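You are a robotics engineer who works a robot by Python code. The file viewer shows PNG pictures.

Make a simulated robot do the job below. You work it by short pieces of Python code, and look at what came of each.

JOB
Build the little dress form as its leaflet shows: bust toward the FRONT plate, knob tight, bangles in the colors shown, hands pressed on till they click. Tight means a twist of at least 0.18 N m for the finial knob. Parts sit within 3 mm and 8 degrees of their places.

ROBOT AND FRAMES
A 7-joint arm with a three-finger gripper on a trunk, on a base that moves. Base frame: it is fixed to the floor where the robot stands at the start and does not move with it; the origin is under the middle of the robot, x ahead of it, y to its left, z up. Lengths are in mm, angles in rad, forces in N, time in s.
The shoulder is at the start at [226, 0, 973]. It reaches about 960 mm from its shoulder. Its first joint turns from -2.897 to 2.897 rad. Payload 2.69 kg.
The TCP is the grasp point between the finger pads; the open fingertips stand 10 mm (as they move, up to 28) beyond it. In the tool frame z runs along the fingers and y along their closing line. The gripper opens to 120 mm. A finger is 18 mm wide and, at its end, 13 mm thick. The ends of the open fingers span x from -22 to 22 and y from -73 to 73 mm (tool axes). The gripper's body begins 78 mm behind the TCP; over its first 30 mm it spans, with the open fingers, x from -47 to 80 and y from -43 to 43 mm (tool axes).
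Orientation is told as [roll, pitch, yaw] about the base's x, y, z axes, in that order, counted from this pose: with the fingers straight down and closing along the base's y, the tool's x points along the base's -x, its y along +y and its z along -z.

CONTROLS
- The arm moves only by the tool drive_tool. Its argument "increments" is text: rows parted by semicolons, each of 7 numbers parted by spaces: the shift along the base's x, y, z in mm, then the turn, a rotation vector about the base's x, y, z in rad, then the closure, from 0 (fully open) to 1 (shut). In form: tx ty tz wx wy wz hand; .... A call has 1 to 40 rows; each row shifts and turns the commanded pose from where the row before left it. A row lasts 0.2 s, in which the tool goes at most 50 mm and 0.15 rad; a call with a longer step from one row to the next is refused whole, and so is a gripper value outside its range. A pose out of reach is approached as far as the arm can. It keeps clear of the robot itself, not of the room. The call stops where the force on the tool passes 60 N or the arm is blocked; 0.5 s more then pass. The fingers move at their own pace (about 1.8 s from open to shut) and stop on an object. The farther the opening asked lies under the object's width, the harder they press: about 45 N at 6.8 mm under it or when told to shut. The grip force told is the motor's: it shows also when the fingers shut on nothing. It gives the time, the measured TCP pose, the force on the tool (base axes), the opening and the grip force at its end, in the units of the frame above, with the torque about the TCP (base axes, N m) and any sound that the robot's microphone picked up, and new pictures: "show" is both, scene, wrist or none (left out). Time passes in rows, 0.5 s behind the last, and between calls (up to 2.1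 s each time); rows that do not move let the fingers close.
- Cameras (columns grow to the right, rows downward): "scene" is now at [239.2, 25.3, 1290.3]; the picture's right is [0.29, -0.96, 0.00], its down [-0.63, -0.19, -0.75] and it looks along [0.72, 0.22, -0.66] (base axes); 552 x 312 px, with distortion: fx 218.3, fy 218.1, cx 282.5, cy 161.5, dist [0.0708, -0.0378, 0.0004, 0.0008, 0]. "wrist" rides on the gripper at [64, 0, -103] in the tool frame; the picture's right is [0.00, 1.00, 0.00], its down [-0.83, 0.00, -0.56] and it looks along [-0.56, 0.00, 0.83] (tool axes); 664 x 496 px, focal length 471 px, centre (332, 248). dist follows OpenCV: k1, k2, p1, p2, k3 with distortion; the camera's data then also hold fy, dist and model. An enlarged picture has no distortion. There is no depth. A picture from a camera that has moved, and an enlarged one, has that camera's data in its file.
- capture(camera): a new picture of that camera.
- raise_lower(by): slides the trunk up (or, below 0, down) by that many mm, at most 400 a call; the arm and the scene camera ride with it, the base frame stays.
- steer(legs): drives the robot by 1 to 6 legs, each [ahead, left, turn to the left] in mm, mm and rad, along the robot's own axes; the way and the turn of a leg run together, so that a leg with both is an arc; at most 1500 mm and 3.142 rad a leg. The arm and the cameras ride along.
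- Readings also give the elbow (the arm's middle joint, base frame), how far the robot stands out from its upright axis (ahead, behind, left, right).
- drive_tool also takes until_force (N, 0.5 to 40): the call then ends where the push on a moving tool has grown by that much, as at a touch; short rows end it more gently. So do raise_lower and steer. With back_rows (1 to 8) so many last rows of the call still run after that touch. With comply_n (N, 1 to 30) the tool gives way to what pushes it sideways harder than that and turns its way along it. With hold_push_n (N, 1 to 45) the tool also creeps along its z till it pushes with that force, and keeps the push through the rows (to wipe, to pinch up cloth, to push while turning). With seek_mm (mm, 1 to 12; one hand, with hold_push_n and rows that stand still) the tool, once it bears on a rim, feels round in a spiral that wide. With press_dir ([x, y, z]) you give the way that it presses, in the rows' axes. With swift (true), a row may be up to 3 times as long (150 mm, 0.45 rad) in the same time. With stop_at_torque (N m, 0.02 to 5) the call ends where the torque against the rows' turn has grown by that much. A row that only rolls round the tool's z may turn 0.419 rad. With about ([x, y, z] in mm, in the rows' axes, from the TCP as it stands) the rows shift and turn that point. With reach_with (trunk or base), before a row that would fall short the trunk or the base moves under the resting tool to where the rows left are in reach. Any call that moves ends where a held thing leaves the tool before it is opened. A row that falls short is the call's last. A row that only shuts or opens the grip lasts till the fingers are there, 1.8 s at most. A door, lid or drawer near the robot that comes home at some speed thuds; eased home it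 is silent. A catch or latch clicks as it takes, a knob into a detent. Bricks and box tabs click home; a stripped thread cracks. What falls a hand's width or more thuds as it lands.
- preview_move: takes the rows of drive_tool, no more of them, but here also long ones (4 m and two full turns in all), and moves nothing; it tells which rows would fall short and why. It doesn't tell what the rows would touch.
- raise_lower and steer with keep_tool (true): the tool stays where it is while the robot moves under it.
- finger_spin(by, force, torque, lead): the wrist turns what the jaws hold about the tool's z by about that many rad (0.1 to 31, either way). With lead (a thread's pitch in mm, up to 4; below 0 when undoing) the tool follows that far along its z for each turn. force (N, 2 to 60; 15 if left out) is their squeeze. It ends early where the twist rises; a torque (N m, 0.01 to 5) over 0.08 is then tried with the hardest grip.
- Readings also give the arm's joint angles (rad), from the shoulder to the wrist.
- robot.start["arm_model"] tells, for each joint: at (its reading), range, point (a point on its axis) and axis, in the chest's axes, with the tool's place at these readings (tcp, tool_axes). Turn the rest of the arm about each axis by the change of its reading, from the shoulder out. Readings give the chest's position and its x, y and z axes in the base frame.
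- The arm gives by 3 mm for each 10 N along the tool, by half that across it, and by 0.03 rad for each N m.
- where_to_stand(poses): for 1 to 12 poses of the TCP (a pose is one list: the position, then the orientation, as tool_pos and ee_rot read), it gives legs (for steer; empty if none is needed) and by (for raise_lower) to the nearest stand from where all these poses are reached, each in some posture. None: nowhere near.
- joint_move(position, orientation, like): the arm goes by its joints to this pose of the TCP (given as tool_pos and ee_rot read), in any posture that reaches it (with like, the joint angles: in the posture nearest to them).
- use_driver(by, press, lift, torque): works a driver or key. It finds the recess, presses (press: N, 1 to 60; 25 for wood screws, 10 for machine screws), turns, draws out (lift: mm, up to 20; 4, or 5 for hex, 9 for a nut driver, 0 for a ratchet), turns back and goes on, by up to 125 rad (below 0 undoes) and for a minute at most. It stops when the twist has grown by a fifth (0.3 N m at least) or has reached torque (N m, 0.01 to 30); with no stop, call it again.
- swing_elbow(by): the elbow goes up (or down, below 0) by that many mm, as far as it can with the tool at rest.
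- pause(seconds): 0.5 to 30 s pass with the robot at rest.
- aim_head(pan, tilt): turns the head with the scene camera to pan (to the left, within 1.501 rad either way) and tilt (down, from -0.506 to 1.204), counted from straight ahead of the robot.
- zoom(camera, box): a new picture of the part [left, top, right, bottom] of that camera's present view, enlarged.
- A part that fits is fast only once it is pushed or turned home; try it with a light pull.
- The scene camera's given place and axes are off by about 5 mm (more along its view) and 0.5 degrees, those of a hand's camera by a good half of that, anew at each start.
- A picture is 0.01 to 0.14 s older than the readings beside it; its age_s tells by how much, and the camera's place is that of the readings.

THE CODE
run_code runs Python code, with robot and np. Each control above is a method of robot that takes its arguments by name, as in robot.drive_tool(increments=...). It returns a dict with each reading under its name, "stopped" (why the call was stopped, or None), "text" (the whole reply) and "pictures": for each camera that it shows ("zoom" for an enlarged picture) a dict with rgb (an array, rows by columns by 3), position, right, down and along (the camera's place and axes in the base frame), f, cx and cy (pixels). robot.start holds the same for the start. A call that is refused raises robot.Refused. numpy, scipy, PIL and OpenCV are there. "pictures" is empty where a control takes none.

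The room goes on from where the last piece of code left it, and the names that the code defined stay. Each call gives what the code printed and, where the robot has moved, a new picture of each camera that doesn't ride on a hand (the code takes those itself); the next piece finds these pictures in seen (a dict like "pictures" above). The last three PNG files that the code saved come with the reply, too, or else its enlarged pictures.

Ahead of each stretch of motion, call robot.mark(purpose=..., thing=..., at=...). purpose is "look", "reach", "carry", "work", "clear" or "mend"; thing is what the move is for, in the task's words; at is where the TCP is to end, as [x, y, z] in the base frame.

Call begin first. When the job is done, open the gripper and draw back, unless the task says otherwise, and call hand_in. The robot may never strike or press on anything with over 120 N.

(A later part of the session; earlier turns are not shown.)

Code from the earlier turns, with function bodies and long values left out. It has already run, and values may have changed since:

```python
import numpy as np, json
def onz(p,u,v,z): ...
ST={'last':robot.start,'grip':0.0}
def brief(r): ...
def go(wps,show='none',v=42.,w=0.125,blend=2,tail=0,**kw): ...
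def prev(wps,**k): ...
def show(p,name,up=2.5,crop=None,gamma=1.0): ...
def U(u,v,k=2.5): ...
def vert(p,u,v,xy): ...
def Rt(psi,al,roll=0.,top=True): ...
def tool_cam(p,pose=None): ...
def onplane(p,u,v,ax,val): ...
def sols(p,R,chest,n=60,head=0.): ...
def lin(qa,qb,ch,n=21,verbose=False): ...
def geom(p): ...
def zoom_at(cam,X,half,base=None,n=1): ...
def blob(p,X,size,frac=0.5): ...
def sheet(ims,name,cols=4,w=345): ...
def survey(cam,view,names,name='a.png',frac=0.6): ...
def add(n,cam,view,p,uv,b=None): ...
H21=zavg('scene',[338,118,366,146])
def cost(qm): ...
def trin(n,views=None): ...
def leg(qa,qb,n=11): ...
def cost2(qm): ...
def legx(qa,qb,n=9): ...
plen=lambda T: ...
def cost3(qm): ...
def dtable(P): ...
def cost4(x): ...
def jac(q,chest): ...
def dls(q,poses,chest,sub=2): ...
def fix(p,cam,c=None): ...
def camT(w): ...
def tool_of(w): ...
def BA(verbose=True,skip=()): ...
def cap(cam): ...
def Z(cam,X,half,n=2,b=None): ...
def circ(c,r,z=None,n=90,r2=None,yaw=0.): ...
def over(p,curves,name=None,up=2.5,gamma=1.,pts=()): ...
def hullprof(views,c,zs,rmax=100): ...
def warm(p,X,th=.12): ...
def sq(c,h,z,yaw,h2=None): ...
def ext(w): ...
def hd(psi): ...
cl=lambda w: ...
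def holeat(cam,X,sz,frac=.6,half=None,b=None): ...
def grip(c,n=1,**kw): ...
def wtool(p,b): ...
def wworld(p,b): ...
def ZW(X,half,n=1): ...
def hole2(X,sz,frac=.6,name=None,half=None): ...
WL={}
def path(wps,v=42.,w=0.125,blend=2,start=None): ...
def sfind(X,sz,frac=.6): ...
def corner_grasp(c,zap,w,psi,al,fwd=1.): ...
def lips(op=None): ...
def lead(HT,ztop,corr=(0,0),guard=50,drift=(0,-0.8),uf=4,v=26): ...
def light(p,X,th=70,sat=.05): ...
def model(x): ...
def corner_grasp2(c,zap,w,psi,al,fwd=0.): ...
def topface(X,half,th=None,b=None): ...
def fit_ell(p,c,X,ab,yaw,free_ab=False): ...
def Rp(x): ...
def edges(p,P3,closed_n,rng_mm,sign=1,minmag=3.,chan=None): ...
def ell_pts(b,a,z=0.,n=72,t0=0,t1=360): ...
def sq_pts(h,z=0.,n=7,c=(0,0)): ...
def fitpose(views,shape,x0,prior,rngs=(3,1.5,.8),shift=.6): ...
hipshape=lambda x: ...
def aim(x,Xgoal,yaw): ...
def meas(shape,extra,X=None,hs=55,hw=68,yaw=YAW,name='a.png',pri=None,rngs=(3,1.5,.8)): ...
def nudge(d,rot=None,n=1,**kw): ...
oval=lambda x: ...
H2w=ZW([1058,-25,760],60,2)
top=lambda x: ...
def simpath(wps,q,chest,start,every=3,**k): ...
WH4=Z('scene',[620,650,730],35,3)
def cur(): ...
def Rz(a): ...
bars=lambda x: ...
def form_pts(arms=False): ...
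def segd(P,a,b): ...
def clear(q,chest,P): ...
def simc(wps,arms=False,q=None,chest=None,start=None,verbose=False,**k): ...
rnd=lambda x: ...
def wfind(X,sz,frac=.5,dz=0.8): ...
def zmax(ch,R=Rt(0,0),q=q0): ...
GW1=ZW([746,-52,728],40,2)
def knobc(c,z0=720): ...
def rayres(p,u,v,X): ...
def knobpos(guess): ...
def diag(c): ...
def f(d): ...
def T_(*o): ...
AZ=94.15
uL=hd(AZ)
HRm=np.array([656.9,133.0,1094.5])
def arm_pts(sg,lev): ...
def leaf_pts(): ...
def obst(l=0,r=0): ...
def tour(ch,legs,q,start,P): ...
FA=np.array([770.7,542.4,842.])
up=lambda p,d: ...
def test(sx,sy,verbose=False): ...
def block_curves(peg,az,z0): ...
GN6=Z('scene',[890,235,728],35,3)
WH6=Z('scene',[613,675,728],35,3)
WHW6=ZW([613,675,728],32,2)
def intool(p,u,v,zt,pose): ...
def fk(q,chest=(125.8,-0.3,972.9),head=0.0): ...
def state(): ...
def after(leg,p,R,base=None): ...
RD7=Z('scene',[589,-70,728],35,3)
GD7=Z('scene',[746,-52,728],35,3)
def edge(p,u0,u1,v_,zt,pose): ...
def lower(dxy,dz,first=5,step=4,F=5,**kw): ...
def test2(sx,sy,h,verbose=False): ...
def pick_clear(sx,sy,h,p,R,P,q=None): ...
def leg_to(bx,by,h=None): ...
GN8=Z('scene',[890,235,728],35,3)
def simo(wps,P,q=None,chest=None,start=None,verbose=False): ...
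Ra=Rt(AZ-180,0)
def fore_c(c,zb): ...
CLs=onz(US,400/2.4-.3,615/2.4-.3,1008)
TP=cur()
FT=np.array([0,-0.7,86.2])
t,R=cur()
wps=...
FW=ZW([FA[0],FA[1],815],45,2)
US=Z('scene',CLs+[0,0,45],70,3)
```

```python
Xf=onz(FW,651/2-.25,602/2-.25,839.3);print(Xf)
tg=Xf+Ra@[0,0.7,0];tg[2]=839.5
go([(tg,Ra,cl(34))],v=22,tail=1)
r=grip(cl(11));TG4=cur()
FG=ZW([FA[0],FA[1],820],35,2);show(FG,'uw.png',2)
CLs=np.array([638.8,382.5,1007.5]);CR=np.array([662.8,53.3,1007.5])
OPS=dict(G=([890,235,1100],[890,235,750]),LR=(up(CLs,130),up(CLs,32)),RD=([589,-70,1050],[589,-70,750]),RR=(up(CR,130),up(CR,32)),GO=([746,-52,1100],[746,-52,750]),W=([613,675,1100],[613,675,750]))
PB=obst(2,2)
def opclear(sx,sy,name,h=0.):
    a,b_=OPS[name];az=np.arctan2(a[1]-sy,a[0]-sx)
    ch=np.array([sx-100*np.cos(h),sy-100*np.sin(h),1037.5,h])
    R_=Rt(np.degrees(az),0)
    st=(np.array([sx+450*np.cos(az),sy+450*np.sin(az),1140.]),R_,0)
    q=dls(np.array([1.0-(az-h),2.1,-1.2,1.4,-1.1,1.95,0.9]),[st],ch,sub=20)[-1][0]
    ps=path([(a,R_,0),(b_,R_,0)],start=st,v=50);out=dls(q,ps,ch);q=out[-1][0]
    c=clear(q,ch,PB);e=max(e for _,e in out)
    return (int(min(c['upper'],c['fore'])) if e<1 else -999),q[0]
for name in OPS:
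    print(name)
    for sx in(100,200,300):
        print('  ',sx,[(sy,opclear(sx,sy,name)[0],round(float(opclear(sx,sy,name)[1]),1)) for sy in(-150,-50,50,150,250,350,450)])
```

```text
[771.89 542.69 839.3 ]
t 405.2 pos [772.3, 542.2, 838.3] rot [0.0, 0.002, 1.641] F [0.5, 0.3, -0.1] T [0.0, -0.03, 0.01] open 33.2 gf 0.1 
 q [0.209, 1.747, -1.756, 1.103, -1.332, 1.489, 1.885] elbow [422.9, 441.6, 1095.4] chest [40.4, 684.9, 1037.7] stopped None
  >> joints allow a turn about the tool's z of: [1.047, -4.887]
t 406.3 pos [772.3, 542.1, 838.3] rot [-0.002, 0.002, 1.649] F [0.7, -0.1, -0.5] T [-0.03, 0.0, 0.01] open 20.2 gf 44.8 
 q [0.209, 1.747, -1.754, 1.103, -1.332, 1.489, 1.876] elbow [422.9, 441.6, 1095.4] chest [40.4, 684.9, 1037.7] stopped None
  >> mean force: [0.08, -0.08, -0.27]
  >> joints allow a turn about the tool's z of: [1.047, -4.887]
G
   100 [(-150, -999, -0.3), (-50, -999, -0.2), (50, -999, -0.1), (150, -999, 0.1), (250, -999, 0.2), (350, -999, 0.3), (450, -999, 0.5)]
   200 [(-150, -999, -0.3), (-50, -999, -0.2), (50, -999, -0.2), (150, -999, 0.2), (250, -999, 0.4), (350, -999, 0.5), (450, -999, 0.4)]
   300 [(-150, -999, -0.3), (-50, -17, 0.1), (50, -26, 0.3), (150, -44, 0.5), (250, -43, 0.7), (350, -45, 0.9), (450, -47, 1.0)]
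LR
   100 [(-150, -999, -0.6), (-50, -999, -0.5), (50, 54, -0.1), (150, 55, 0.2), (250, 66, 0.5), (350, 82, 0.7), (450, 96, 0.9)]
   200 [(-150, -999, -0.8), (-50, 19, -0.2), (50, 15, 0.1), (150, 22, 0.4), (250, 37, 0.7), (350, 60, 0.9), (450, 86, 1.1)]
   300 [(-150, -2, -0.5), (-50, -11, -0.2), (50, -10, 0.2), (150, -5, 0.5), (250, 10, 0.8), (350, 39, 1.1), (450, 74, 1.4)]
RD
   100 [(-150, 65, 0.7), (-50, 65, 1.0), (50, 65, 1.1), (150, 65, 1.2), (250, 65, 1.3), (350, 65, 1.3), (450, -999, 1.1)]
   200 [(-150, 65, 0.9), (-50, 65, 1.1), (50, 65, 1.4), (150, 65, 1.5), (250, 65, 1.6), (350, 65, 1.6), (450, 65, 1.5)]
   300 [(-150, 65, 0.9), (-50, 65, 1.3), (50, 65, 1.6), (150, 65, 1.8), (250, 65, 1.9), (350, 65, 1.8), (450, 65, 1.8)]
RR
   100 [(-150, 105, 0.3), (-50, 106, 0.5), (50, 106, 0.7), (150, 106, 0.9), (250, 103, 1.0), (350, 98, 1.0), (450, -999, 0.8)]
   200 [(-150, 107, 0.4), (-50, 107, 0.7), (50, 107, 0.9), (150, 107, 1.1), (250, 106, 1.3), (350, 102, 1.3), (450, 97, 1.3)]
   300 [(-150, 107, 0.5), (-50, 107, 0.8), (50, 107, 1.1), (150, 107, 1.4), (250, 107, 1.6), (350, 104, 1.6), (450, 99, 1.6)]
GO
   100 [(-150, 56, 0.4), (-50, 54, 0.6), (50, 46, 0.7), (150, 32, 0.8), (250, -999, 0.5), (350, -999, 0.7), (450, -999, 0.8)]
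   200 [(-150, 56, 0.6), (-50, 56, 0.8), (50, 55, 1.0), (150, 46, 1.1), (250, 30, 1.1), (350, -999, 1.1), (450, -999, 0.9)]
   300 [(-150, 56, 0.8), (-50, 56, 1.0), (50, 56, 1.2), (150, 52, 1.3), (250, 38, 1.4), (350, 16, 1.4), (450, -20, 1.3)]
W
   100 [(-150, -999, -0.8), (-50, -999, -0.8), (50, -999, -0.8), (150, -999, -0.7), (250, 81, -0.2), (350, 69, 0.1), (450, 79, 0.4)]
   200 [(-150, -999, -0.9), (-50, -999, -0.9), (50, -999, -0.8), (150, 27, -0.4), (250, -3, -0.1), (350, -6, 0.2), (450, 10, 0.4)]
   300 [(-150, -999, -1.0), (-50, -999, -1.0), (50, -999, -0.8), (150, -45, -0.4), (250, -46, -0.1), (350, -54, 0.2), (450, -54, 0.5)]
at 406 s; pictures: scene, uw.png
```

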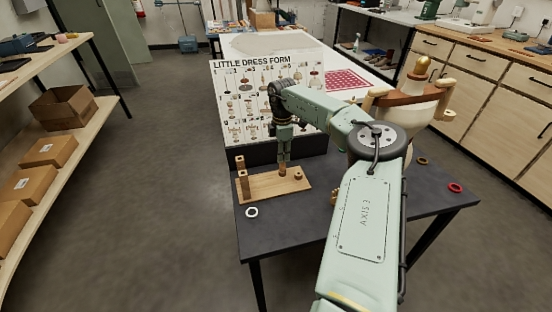

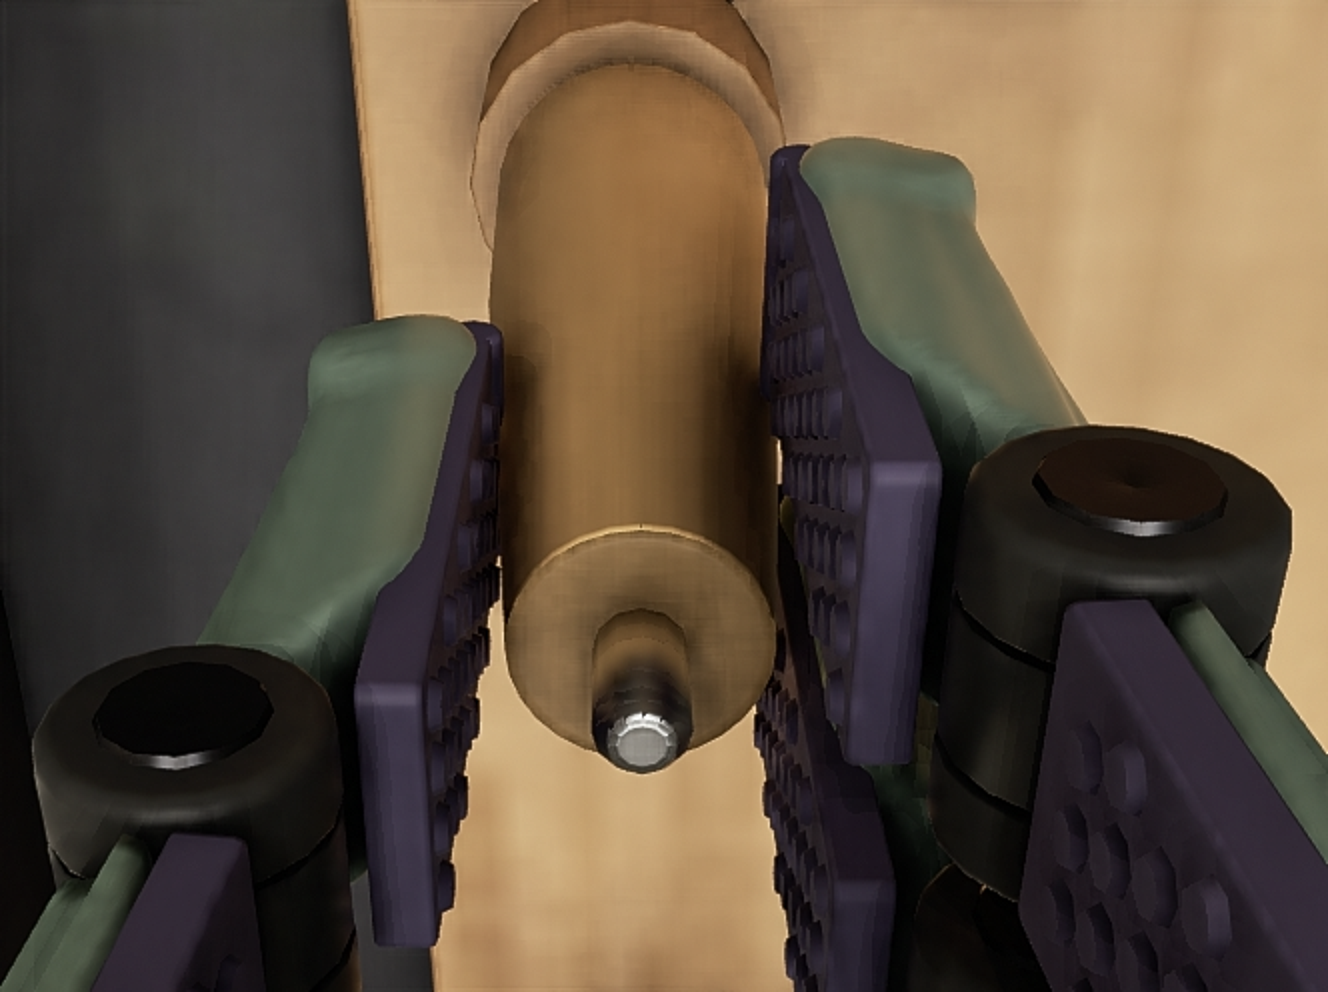

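```python
OPS['G']=([890,235,1000],[890,235,750])
for sx in(330,360,390,420,450):
    print('  ',sx,[(sy,opclear(sx,sy,'G',0.2)[0],opclear(sx,sy,'RR',0.2)[0]) for sy in(-300,-250,-200,-150,-100,-50,0)])
s_=fix(cap('scene'),'scene')
print('table corners',[np.round(onz(s_,u,v,720)) for u,v in[(240,259),(480,201)]])
show(H2w,'h2.png',1.5);show(fix(H21,'scene'),'h21.png',2)
```

```text
330 [(-300, -999, 107), (-250, -999, 107), (-200, -27, 107), (-150, 0, 107), (-100, 9, 108), (-50, 11, 107), (0, 7, 107)]
   360 [(-300, -999, 107), (-250, -999, 107), (-200, 16, 107), (-150, 32, 107), (-100, 37, 108), (-50, 37, 107), (0, 31, 107)]
   390 [(-300, -999, 107), (-250, 24, 107), (-200, 48, 107), (-150, 59, 107), (-100, 62, 107), (-50, 55, 107), (0, 39, 107)]
   420 [(-300, -999, 107), (-250, 58, 107), (-200, 75, 107), (-150, 82, 107), (-100, 76, 107), (-50, 58, 107), (0, 39, 107)]
   450 [(-300, 60, 107), (-250, 85, 107), (-200, 97, 107), (-150, 99, 107), (-100, 80, 107), (-50, 58, 107), (0, 35, 107)]
table corners [array([467., 722., 720.]), array([ 523., -113.,  720.])]
at 406 s; pictures: h2.png, h21.png
```

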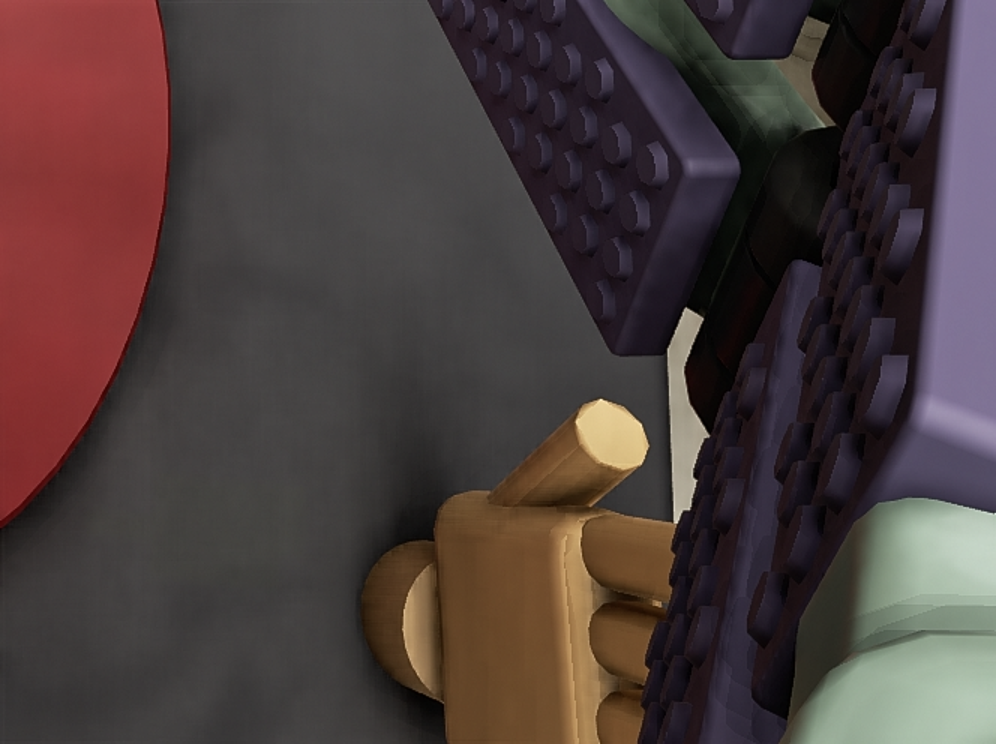

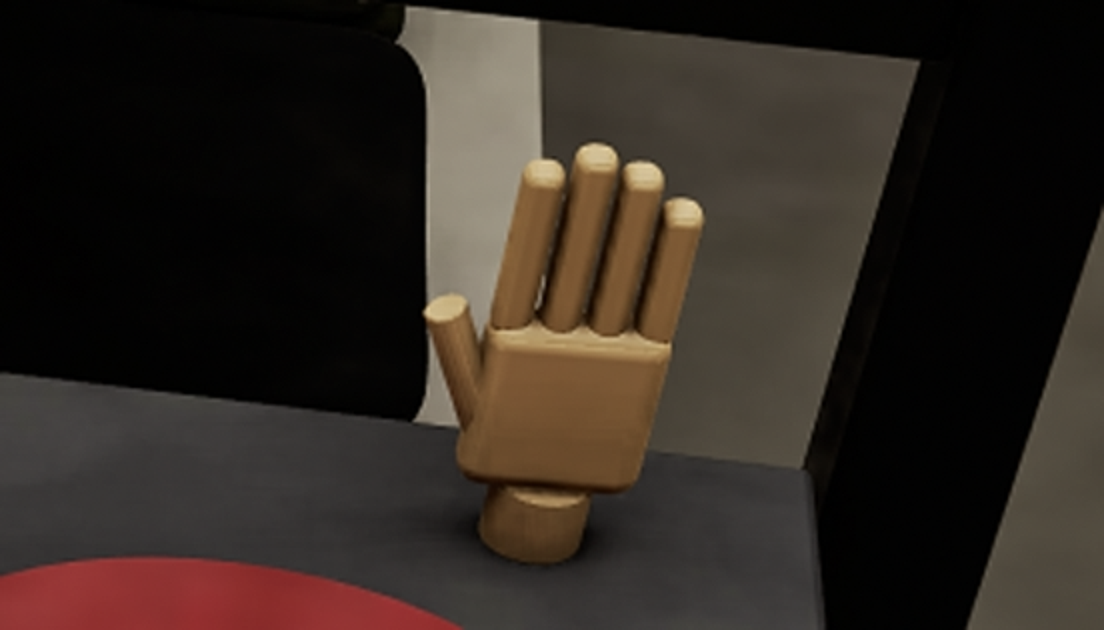

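```python
def simdrive(legs,p,R,q,P,base=None,below=0,n=10,verbose=True):
    base=tuple(ST['last']['robot x, y, heading']) if base is None else base;mins=[]
    for lg in legs:
        for k in range(1,n+1):
            pp,RR_,ch,bs=after([x_*k/n for x_ in lg],p,R,base)
            c=clear(q,ch,P);c['tool']=segd(P,pp+[0,0,100],pp-[0,0,below]);c['table']=(523-(bs[1]+113)*.067 if bs[1]>-113 else 523)-bs[0]-306;mins.append(c)
            if verbose: print(np.round(bs,2),np.round(pp),{k_:int(v) for k_,v in c.items()})
        p,R,base=pp,RR_,bs
    print('drive min',{k_:int(min(c[k_] for c in mins)) for k_ in mins[0]})
    return p,R,ch,base
t,R=cur();bx,by,hh=ST['last']['robot x, y, heading']
pt=np.array([bx,by,0])+Rz(np.degrees(hh))@[490,20,1125]
wA=[(t+[0,0,30],None,None,14),(t+[-10,8,110],None,None),([600,580,1060],Rt(-40,0),None),(pt,Rt(20,0),None)]
qa,ea=simo(wA,obst(2,1));prev(wA)
lg=leg_to(160,-123,0.1);print(lg)
pp,RR_,ch,bs=simdrive([lg],ea[0],ea[1],qa,obst(2,1),below=106)
Rr=Rt(AZ,0)
wB=[(up(CR,118)-25*uL,Rr,None,35),(up(CR,116),None,None,15)]
simo(wB,obst(2,1),q=qa,chest=ch,start=(pp,RR_,0))
```

```text
rows 21 min clearance {'upper': 148, 'fore': 51, 'wrist': 125, 'cam': 108} max ik err 0.2 max q1 1.1 end q [ 1.1   1.93 -0.75  2.1  -0.77  1.99  0.51] elbow [ 150.  311. 1189.]
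21 every row is in reach
[394.56003416454485, -821.1403568134797, 0.583]
[-68.34 654.71  -0.42] [ 386.  471. 1125.] {'upper': 368, 'fore': 308, 'wrist': 240, 'cam': 228, 'tool': 247, 'table': 233}
[-63.57 563.75  -0.37] [ 401.  407. 1125.] {'upper': 341, 'fore': 284, 'wrist': 215, 'cam': 196, 'tool': 219, 'table': 235}
[-53.51 473.22  -0.31] [ 419.  344. 1125.] {'upper': 317, 'fore': 246, 'wrist': 189, 'cam': 172, 'tool': 190, 'table': 231}
[-38.19 383.43  -0.25] [ 442.  282. 1125.] {'upper': 297, 'fore': 215, 'wrist': 157, 'cam': 152, 'tool': 147, 'table': 221}
[-17.67 294.68  -0.19] [ 467.  221. 1125.] {'upper': 281, 'fore': 193, 'wrist': 124, 'cam': 109, 'tool': 113, 'table': 207}
[  8.   207.28  -0.13] [ 496.  162. 1125.] {'upper': 269, 'fore': 179, 'wrist': 106, 'cam': 80, 'tool': 93, 'table': 187}
[ 38.71 121.52  -0.07] [ 529.  105. 1125.] {'upper': 261, 'fore': 179, 'wrist': 107, 'cam': 74, 'tool': 92, 'table': 162}
[74.36 37.7  -0.02] [ 565.   50. 1125.] {'upper': 251, 'fore': 195, 'wrist': 105, 'cam': 96, 'tool': 79, 'table': 132}
[114.84 -43.9    0.04] [ 604.   -3. 1125.] {'upper': 239, 'fore': 210, 'wrist': 111, 'cam': 106, 'tool': 63, 'table': 97}
[ 160.   -123.01    0.1 ] [ 646.  -54. 1125.] {'upper': 233, 'fore': 229, 'wrist': 137, 'cam': 128, 'tool': 91, 'table': 56}
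drive min {'upper': 233, 'fore': 179, 'wrist': 105, 'cam': 74, 'tool': 63, 'table': 56}
rows 10 min clearance {'upper': 207, 'fore': 180, 'wrist': 80, 'cam': 76} max ik err 0.2 max q1 1.09 end q [ 0.72  1.96 -0.86  1.99 -0.87  1.98  0.02] elbow [ 664. -269. 1194.]
at 406 s; pictures: scene
```

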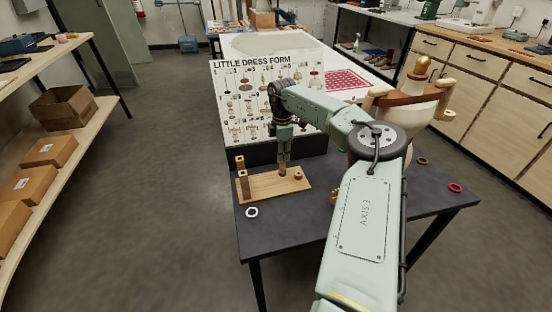

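```python
print('cabinet foot',[np.round(onz(s_,u,v,0)) for u,v in[(552,186),(500,160),(460,138)]])
robot.mark(purpose='carry',thing='second forearm',at=[662.8,53.3,1093])
go(wA)
r=brief(robot.steer(legs=[leg_to(160,-123,0.1)]))
```

```text
cabinet foot [array([  964., -1709.,     0.]), array([ 1319., -1570.,     0.]), array([ 1688., -1487.,     0.])]
t 411.0 pos [375.4, 536.5, 1123.5] rot [0.002, 0.002, -2.801] F [-0.6, -1.0, 0.6] T [0.01, 0.01, 0.0] open 20.2 gf 44.8 
 q [1.136, 1.958, -0.761, 2.107, -0.764, 1.962, 0.483] elbow [137.3, 314.5, 1198.7] chest [40.5, 684.9, 1037.7] stopped None
  >> joints allow a turn about the tool's z of: [0.349, -3.491]
t 417.6 pos [645.2, -50.6, 1123.1] rot [0.0, 0.004, -2.217] F [0.3, -0.2, -0.4] T [-0.01, 0.05, 0.0] open 20.2 gf 44.6 
 q [1.136, 1.958, -0.761, 2.107, -0.766, 1.963, 0.485] elbow [569.3, -365.6, 1195.1] chest [283.2, -111.4, 1038.3] stopped None
at 418 s; pictures: scene
```

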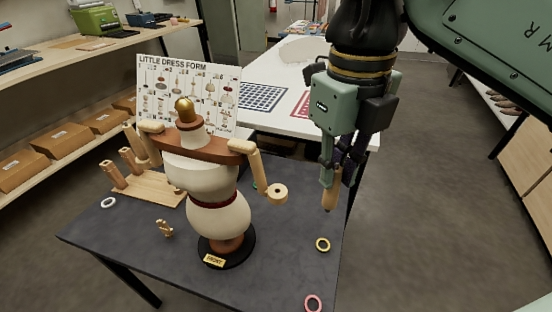

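```python
CS=Z('scene',CR+[0,25,35],75,3);over(CS,block_curves(HRm,AZ-180,1094.5),'us.png',2.4)
X,p,hh_=sfind(CR,11);print(X)
RD9=Z('scene',[589,-70,728],35,3);GD9=Z('scene',[746,-52,728],35,3);H19=Z('scene',[593,398,760],60,3)
FL9=Z('scene',CLs+[0,-20,55],70,3);over(FL9,fore_c(CLs,1007.5),'fl.png',2.4)
```

```text
[ 663.15   52.59 1007.5 ]
at 418 s; pictures: us.png, fl.png
```

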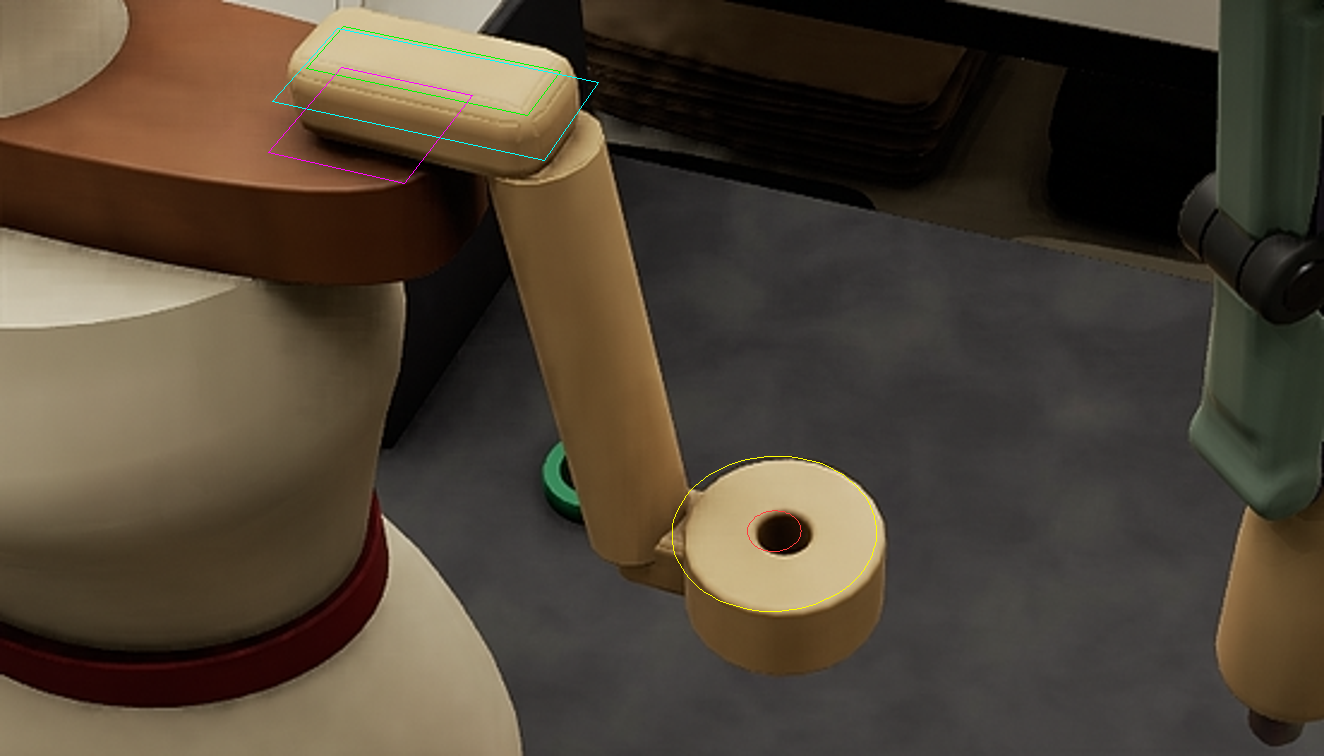

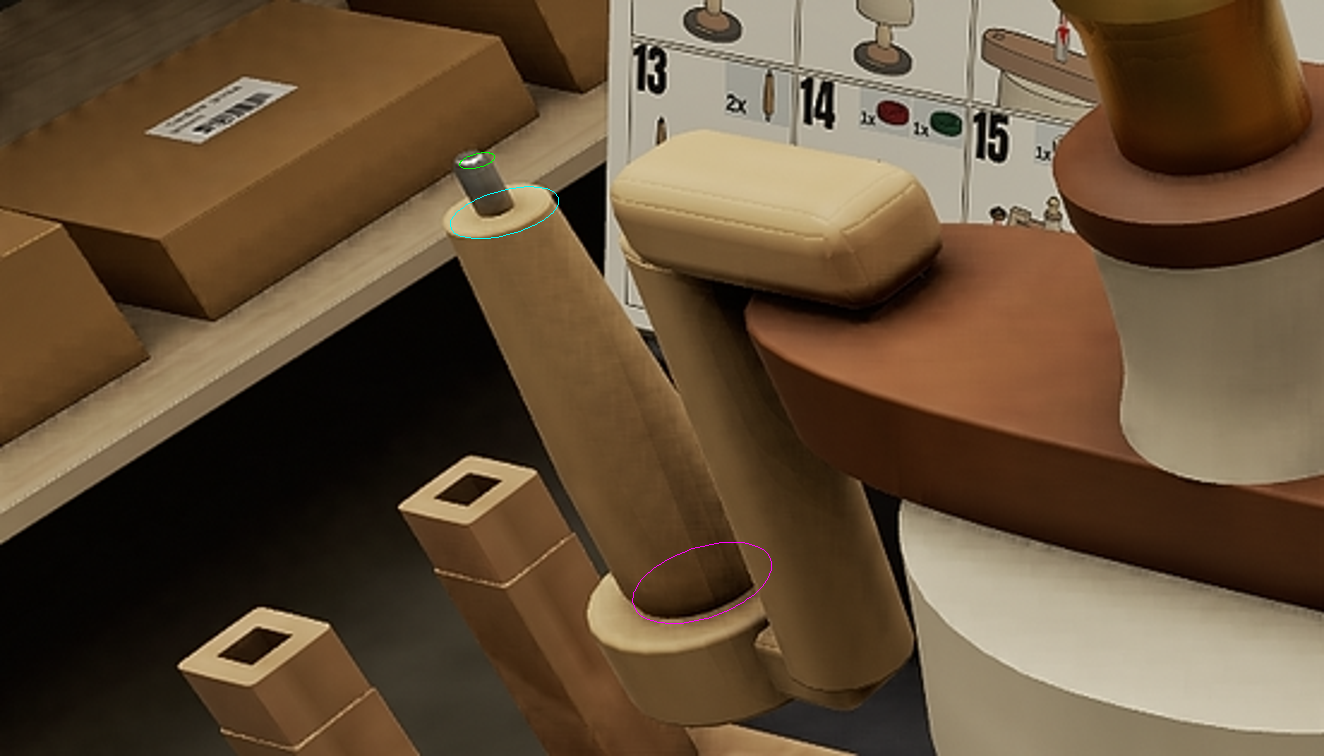

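```python
CR=np.array([663.1,52.6,1007.5])
tg=CR+Rr@[0,0.7,0]+[0,0,115]
wB=[(tg-25*uL+[0,0,2],Rr,None,35),(tg,None,None,15)]
go(wB,tail=1)
TP=cur();t,R=TP
FW=ZW([CR[0],CR[1],1015],32,2)
FT=np.array([0,-0.7,84.3])
over(FW,[circ(CR,21),circ(CR,6.2),circ(t+R@FT,11.5)],'uw.png',2)
US=Z('scene',CR+[0,0,20],40,3);over(US,[circ(CR,21),circ(CR,5.5),circ(t+R@FT,12.5),circ(t+R@(FT+[0,0,18]),5)],'us.png',2.4)
print(t+R@(FT+[0,0,18]))
```

```text
t 420.1 pos [663.3, 52.3, 1124.4] rot [-0.001, 0.003, -1.502] F [-0.1, -0.2, -0.4] T [-0.04, -0.01, -0.04] open 20.2 gf 44.5 
 q [0.764, 1.988, -0.881, 1.981, -0.862, 1.948, -0.026] elbow [653.3, -276.2, 1205.4] chest [282.5, -112.0, 1038.7] stopped None
  >> joints allow a turn about the tool's z of: [3.142, -2.967]
[ 663.     52.29 1022.32]
at 420 s; pictures: scene, uw.png, us.png
```

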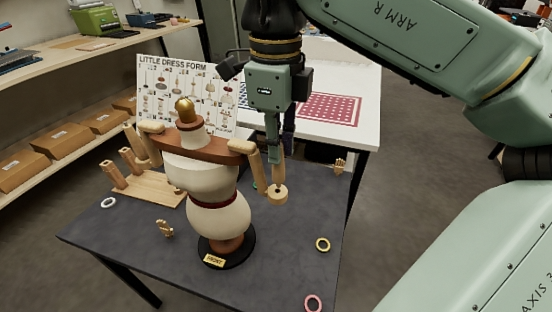

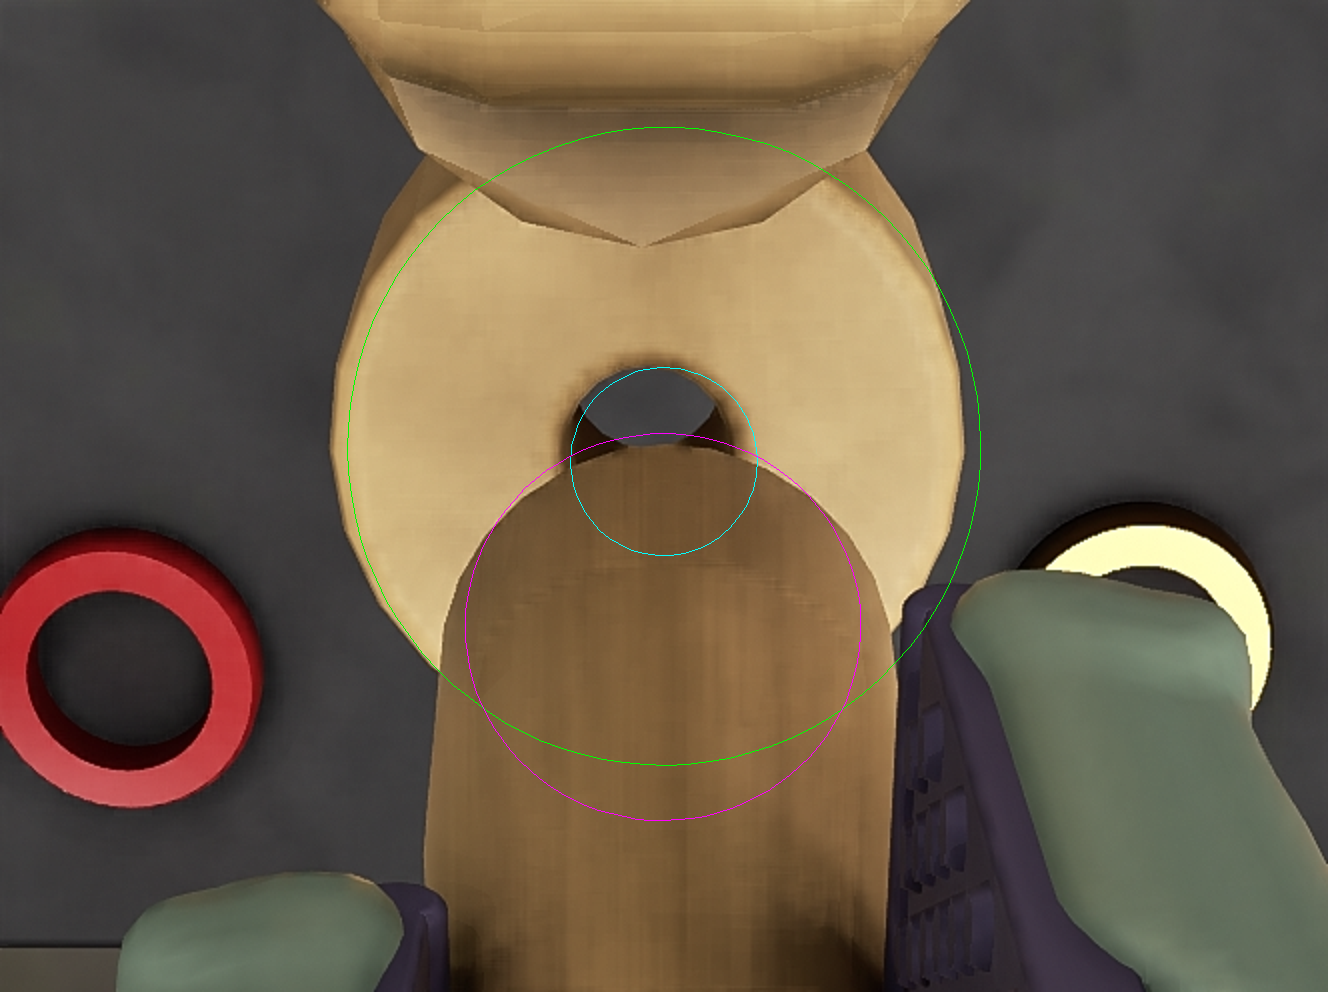

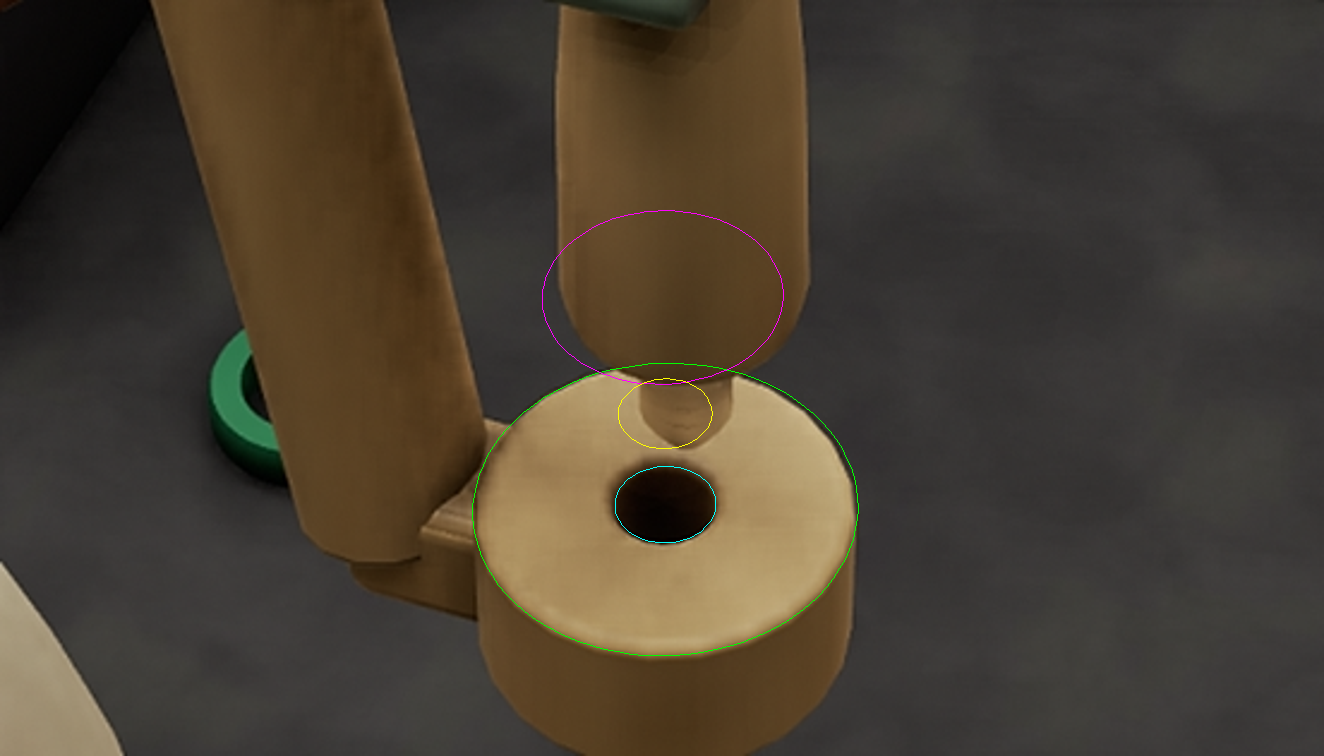

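```python
RDW=ZW([589,-70,728],32,2)
r=lower([-1.4,1.6],37,first=7,F=6)
US=Z('scene',CR+[0,0,20],40,3);over(US,[circ(CR,21),circ(CR,12.5)],'us.png',2.4)
```

```text
t 422.6 pos [662.8, 54.7, 1094.5] rot [-0.001, 0.0, -1.5] F [-0.1, -1.2, 0.1] T [-0.04, -0.03, 0.0] open 20.2 gf 44.9 
 q [0.773, 1.951, -0.92, 2.056, -0.895, 1.901, -0.005] elbow [656.9, -281.5, 1192.1] chest [282.5, -112.1, 1038.5] stopped stopped in row 9: the force on the tool changed by as much as was asked; the commanded pose now lies on the row's line, as far along as the tool got
  >> joints allow a turn about the tool's z of: [3.142, -2.967]
  >> stopped in row 9: the force on the tool changed by as much as was asked; the commanded pose now lies on the row's line, as far along as the tool got
at 423 s; pictures: scene, us.png
```

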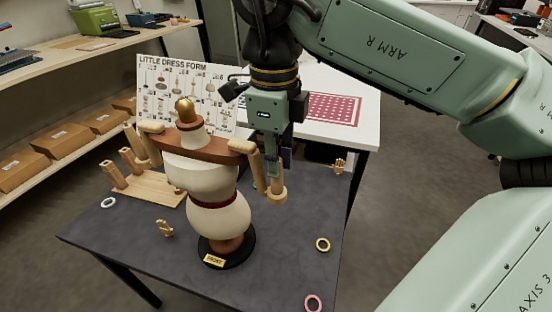

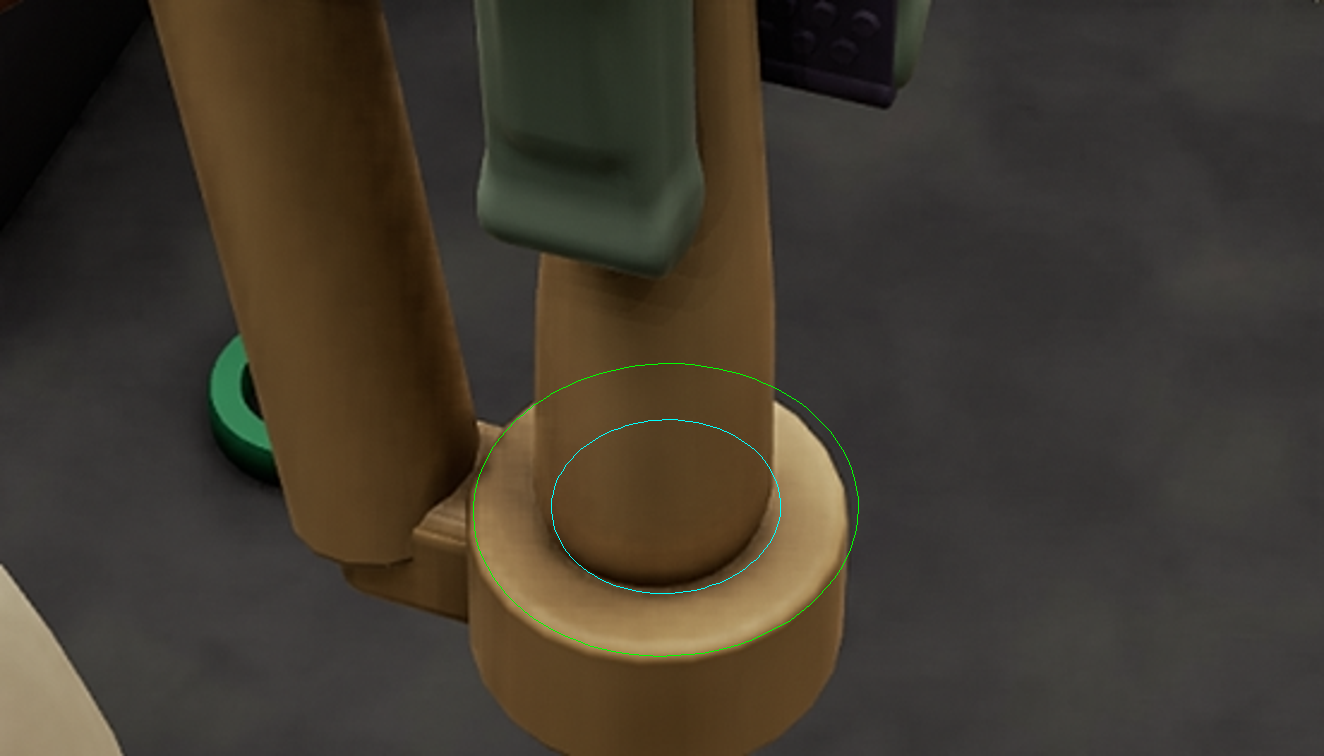

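```python
def ringc(c,z0=720,ro=21,ri=14,h=12): return [circ(c,ro,z0+h),circ(c,ri,z0+h),circ(c,ro,z0)]
GN=np.array([890.,235,720]);RDp=np.array([589.,-70,720]);GOp=np.array([746.,-52,720]);WHp=np.array([613.5,675.4,720])
sheet([over(p,ringc(c),None,1,0.8) for p,c in[(GN6,GN),(GN8,GN),(WL['green'],GN),(RD9,RDp),(RD7,RDp),(RDW,RDp),(GD9,GOp),(GD7,GOp),(GW1,GOp),(WH6,WHp),(WH4,WHp),(WHW6,WHp)]],'rings.png',3,460)
t,R=cur()
wps=[(t-48*uL+[0,0,10],Rr,cl(40),25),([790,10,1070],Rt(55,0),cl(62)),([878,200,930],Rt(10,0),None),([890,235,803],None,None,35)]
simo(wps+[([890,235,750],None,None)],PB,verbose=True);prev(wps+[([890,235,750],None,None)])
```

```text
rows 21 min clearance {'upper': 67, 'fore': 58, 'wrist': 54, 'cam': 65} max ik err 0.1 max q1 0.89 end q [ 0.16  1.66 -1.83  1.32 -1.42  1.35  1.07] elbow [ 743.  -87. 1060.]
[ 663.   48. 1096.] [ 0.78  1.95 -0.91  2.05 -0.9   1.91 -0.02] [ 654. -285. 1191.] {'upper': 213, 'fore': 153, 'wrist': 54, 'cam': 65}
[ 689.    7. 1098.] [ 0.88  1.91 -0.9   2.03 -0.92  1.95 -0.02] [ 637. -316. 1180.] {'upper': 224, 'fore': 169, 'wrist': 68, 'cam': 78}
[ 756.    9. 1080.] [ 0.87  1.95 -1.07  1.89 -1.03  1.88  0.16] [ 639. -308. 1187.] {'upper': 223, 'fore': 167, 'wrist': 81, 'cam': 116}
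[ 810.   54. 1038.] [ 0.73  1.98 -1.28  1.76 -1.11  1.76  0.46] [ 666. -267. 1190.] {'upper': 204, 'fore': 143, 'wrist': 95, 'cam': 166}
[852. 144. 972.] [ 0.46  1.95 -1.51  1.58 -1.19  1.62  0.84] [ 706. -186. 1175.] {'upper': 152, 'fore': 103, 'wrist': 98, 'cam': 181}
[881. 210. 893.] [ 0.25  1.85 -1.67  1.4  -1.28  1.52  1.06] [ 730. -118. 1135.] {'upper': 98, 'fore': 74, 'wrist': 103, 'cam': 205}
[890. 234. 790.] [ 0.17  1.71 -1.79  1.34 -1.38  1.4   1.07] [ 741.  -92. 1081.] {'upper': 74, 'fore': 64, 'wrist': 111, 'cam': 222}
21 every row is in reach
at 423 s; pictures: scene, rings.png
```

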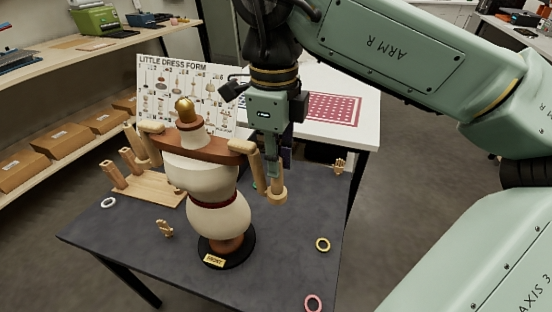

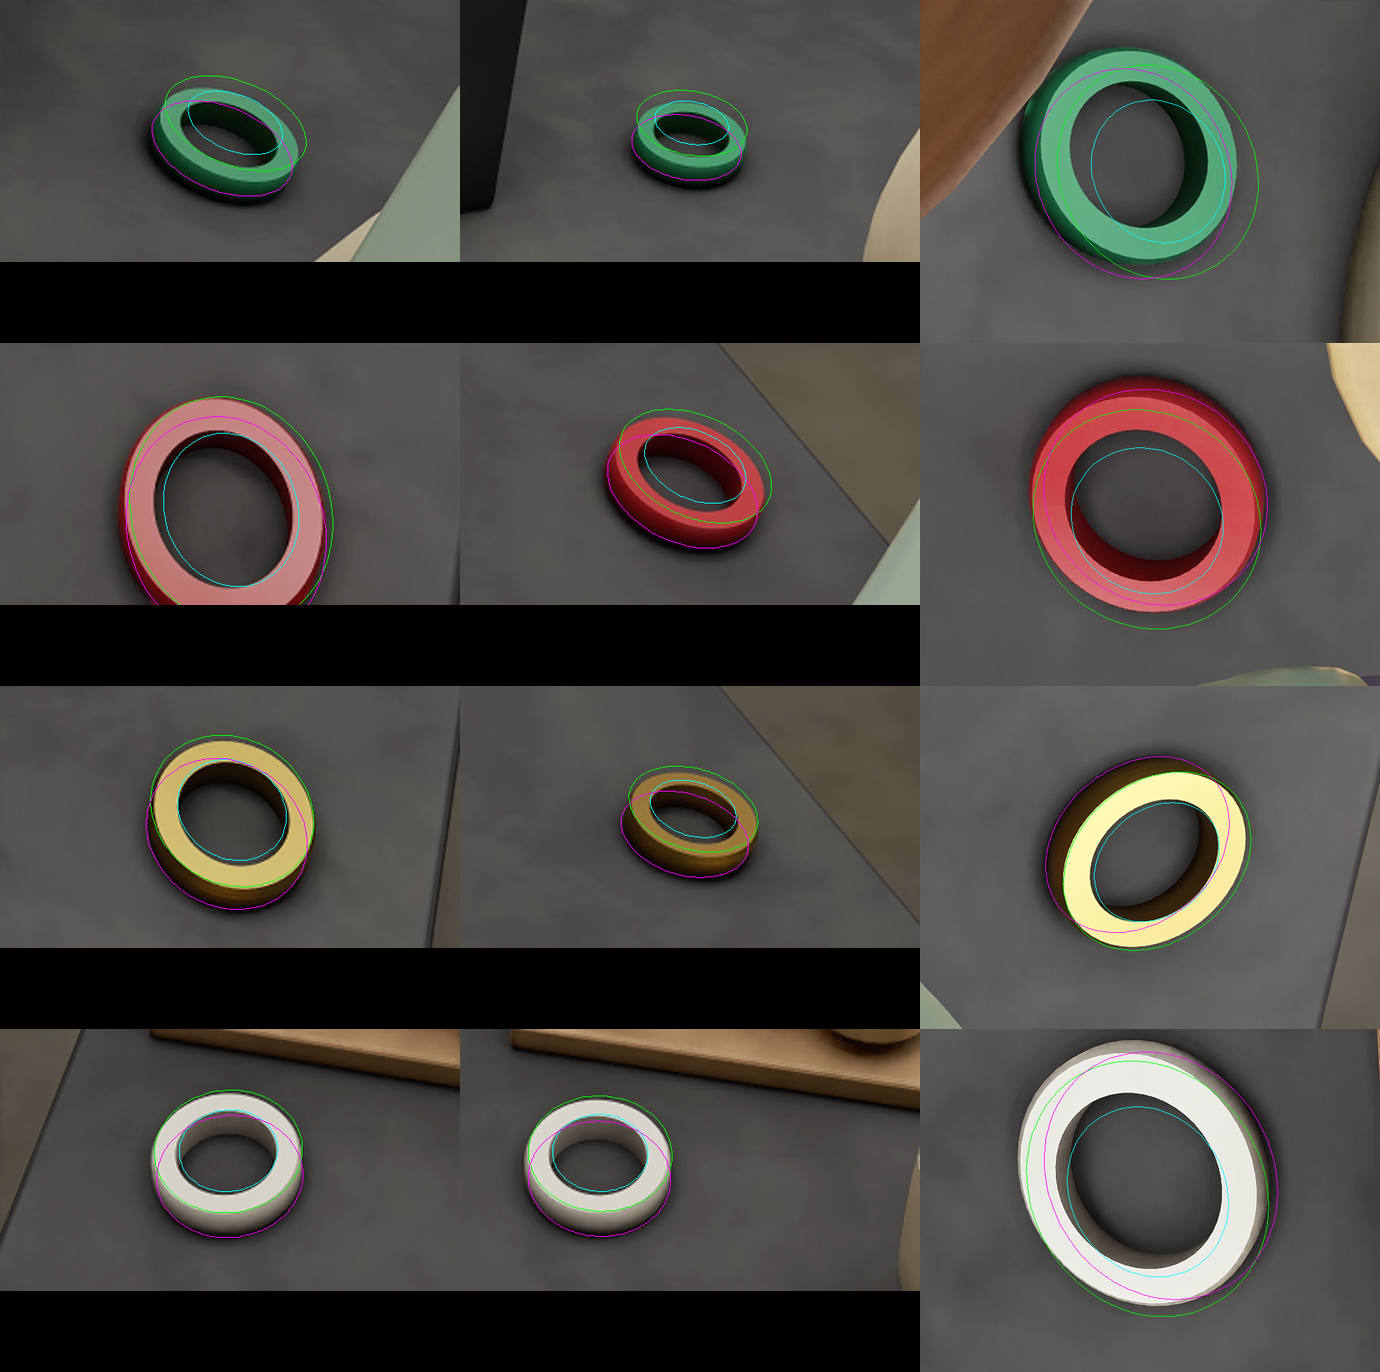

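```python
robot.mark(purpose='clear',thing='second forearm',at=[666,6,1105])
grip(cl(40))
robot.mark(purpose='reach',thing='green bangle',at=[886.3,238,751])
t,R=cur()
wps=[(t-48*uL+[0,0,10],Rr,cl(40),25),([790,10,1070],Rt(55,0),cl(62)),([876,200,930],Rt(10,0),None),([886.3,237.5,795],None,None,35)]
go(wps,tail=1)
GN=np.array([886.3,238,720])
def ringc(c,z0=720,ro=20.5,ri=14.5,h=11): return [circ(c,ro,z0+h),circ(c,ri,z0+h)]
RW=ZW(GN+[0,0,10],32,2);over(RW,ringc(GN,721),'uw.png',2)
FR9=Z('scene',CR+[0,10,50],70,3);over(FR9,fore_c(CR,1007.5),'fl.png',2.4)
```

```text
t 423.4 pos [661.6, 52.8, 1094.5] rot [-0.001, 0.0, -1.5] F [-0.9, -0.1, -0.9] T [0.01, -0.02, 0.02] open 39.5 gf 0.1 
 q [0.771, 1.951, -0.92, 2.054, -0.894, 1.902, -0.005] elbow [656.9, -281.5, 1192.1] chest [282.5, -112.0, 1038.7] stopped None
  >> mean force: [0.07, -0.27, -0.36]
  >> joints allow a turn about the tool's z of: [3.142, -2.967]
t 428.0 pos [886.6, 238.6, 795.9] rot [0.001, -0.004, -2.961] F [0.5, -0.9, 0.6] T [0.03, -0.01, 0.02] open 62.2 gf 0.2 
 q [0.162, 1.726, -1.789, 1.335, -1.363, 1.405, 1.061] elbow [738.2, -85.8, 1084.9] chest [283.0, -111.2, 1037.7] stopped None
  >> joints allow a turn about the tool's z of: [1.92, -4.014]
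at 428 s; pictures: scene, uw.png, fl.png
```

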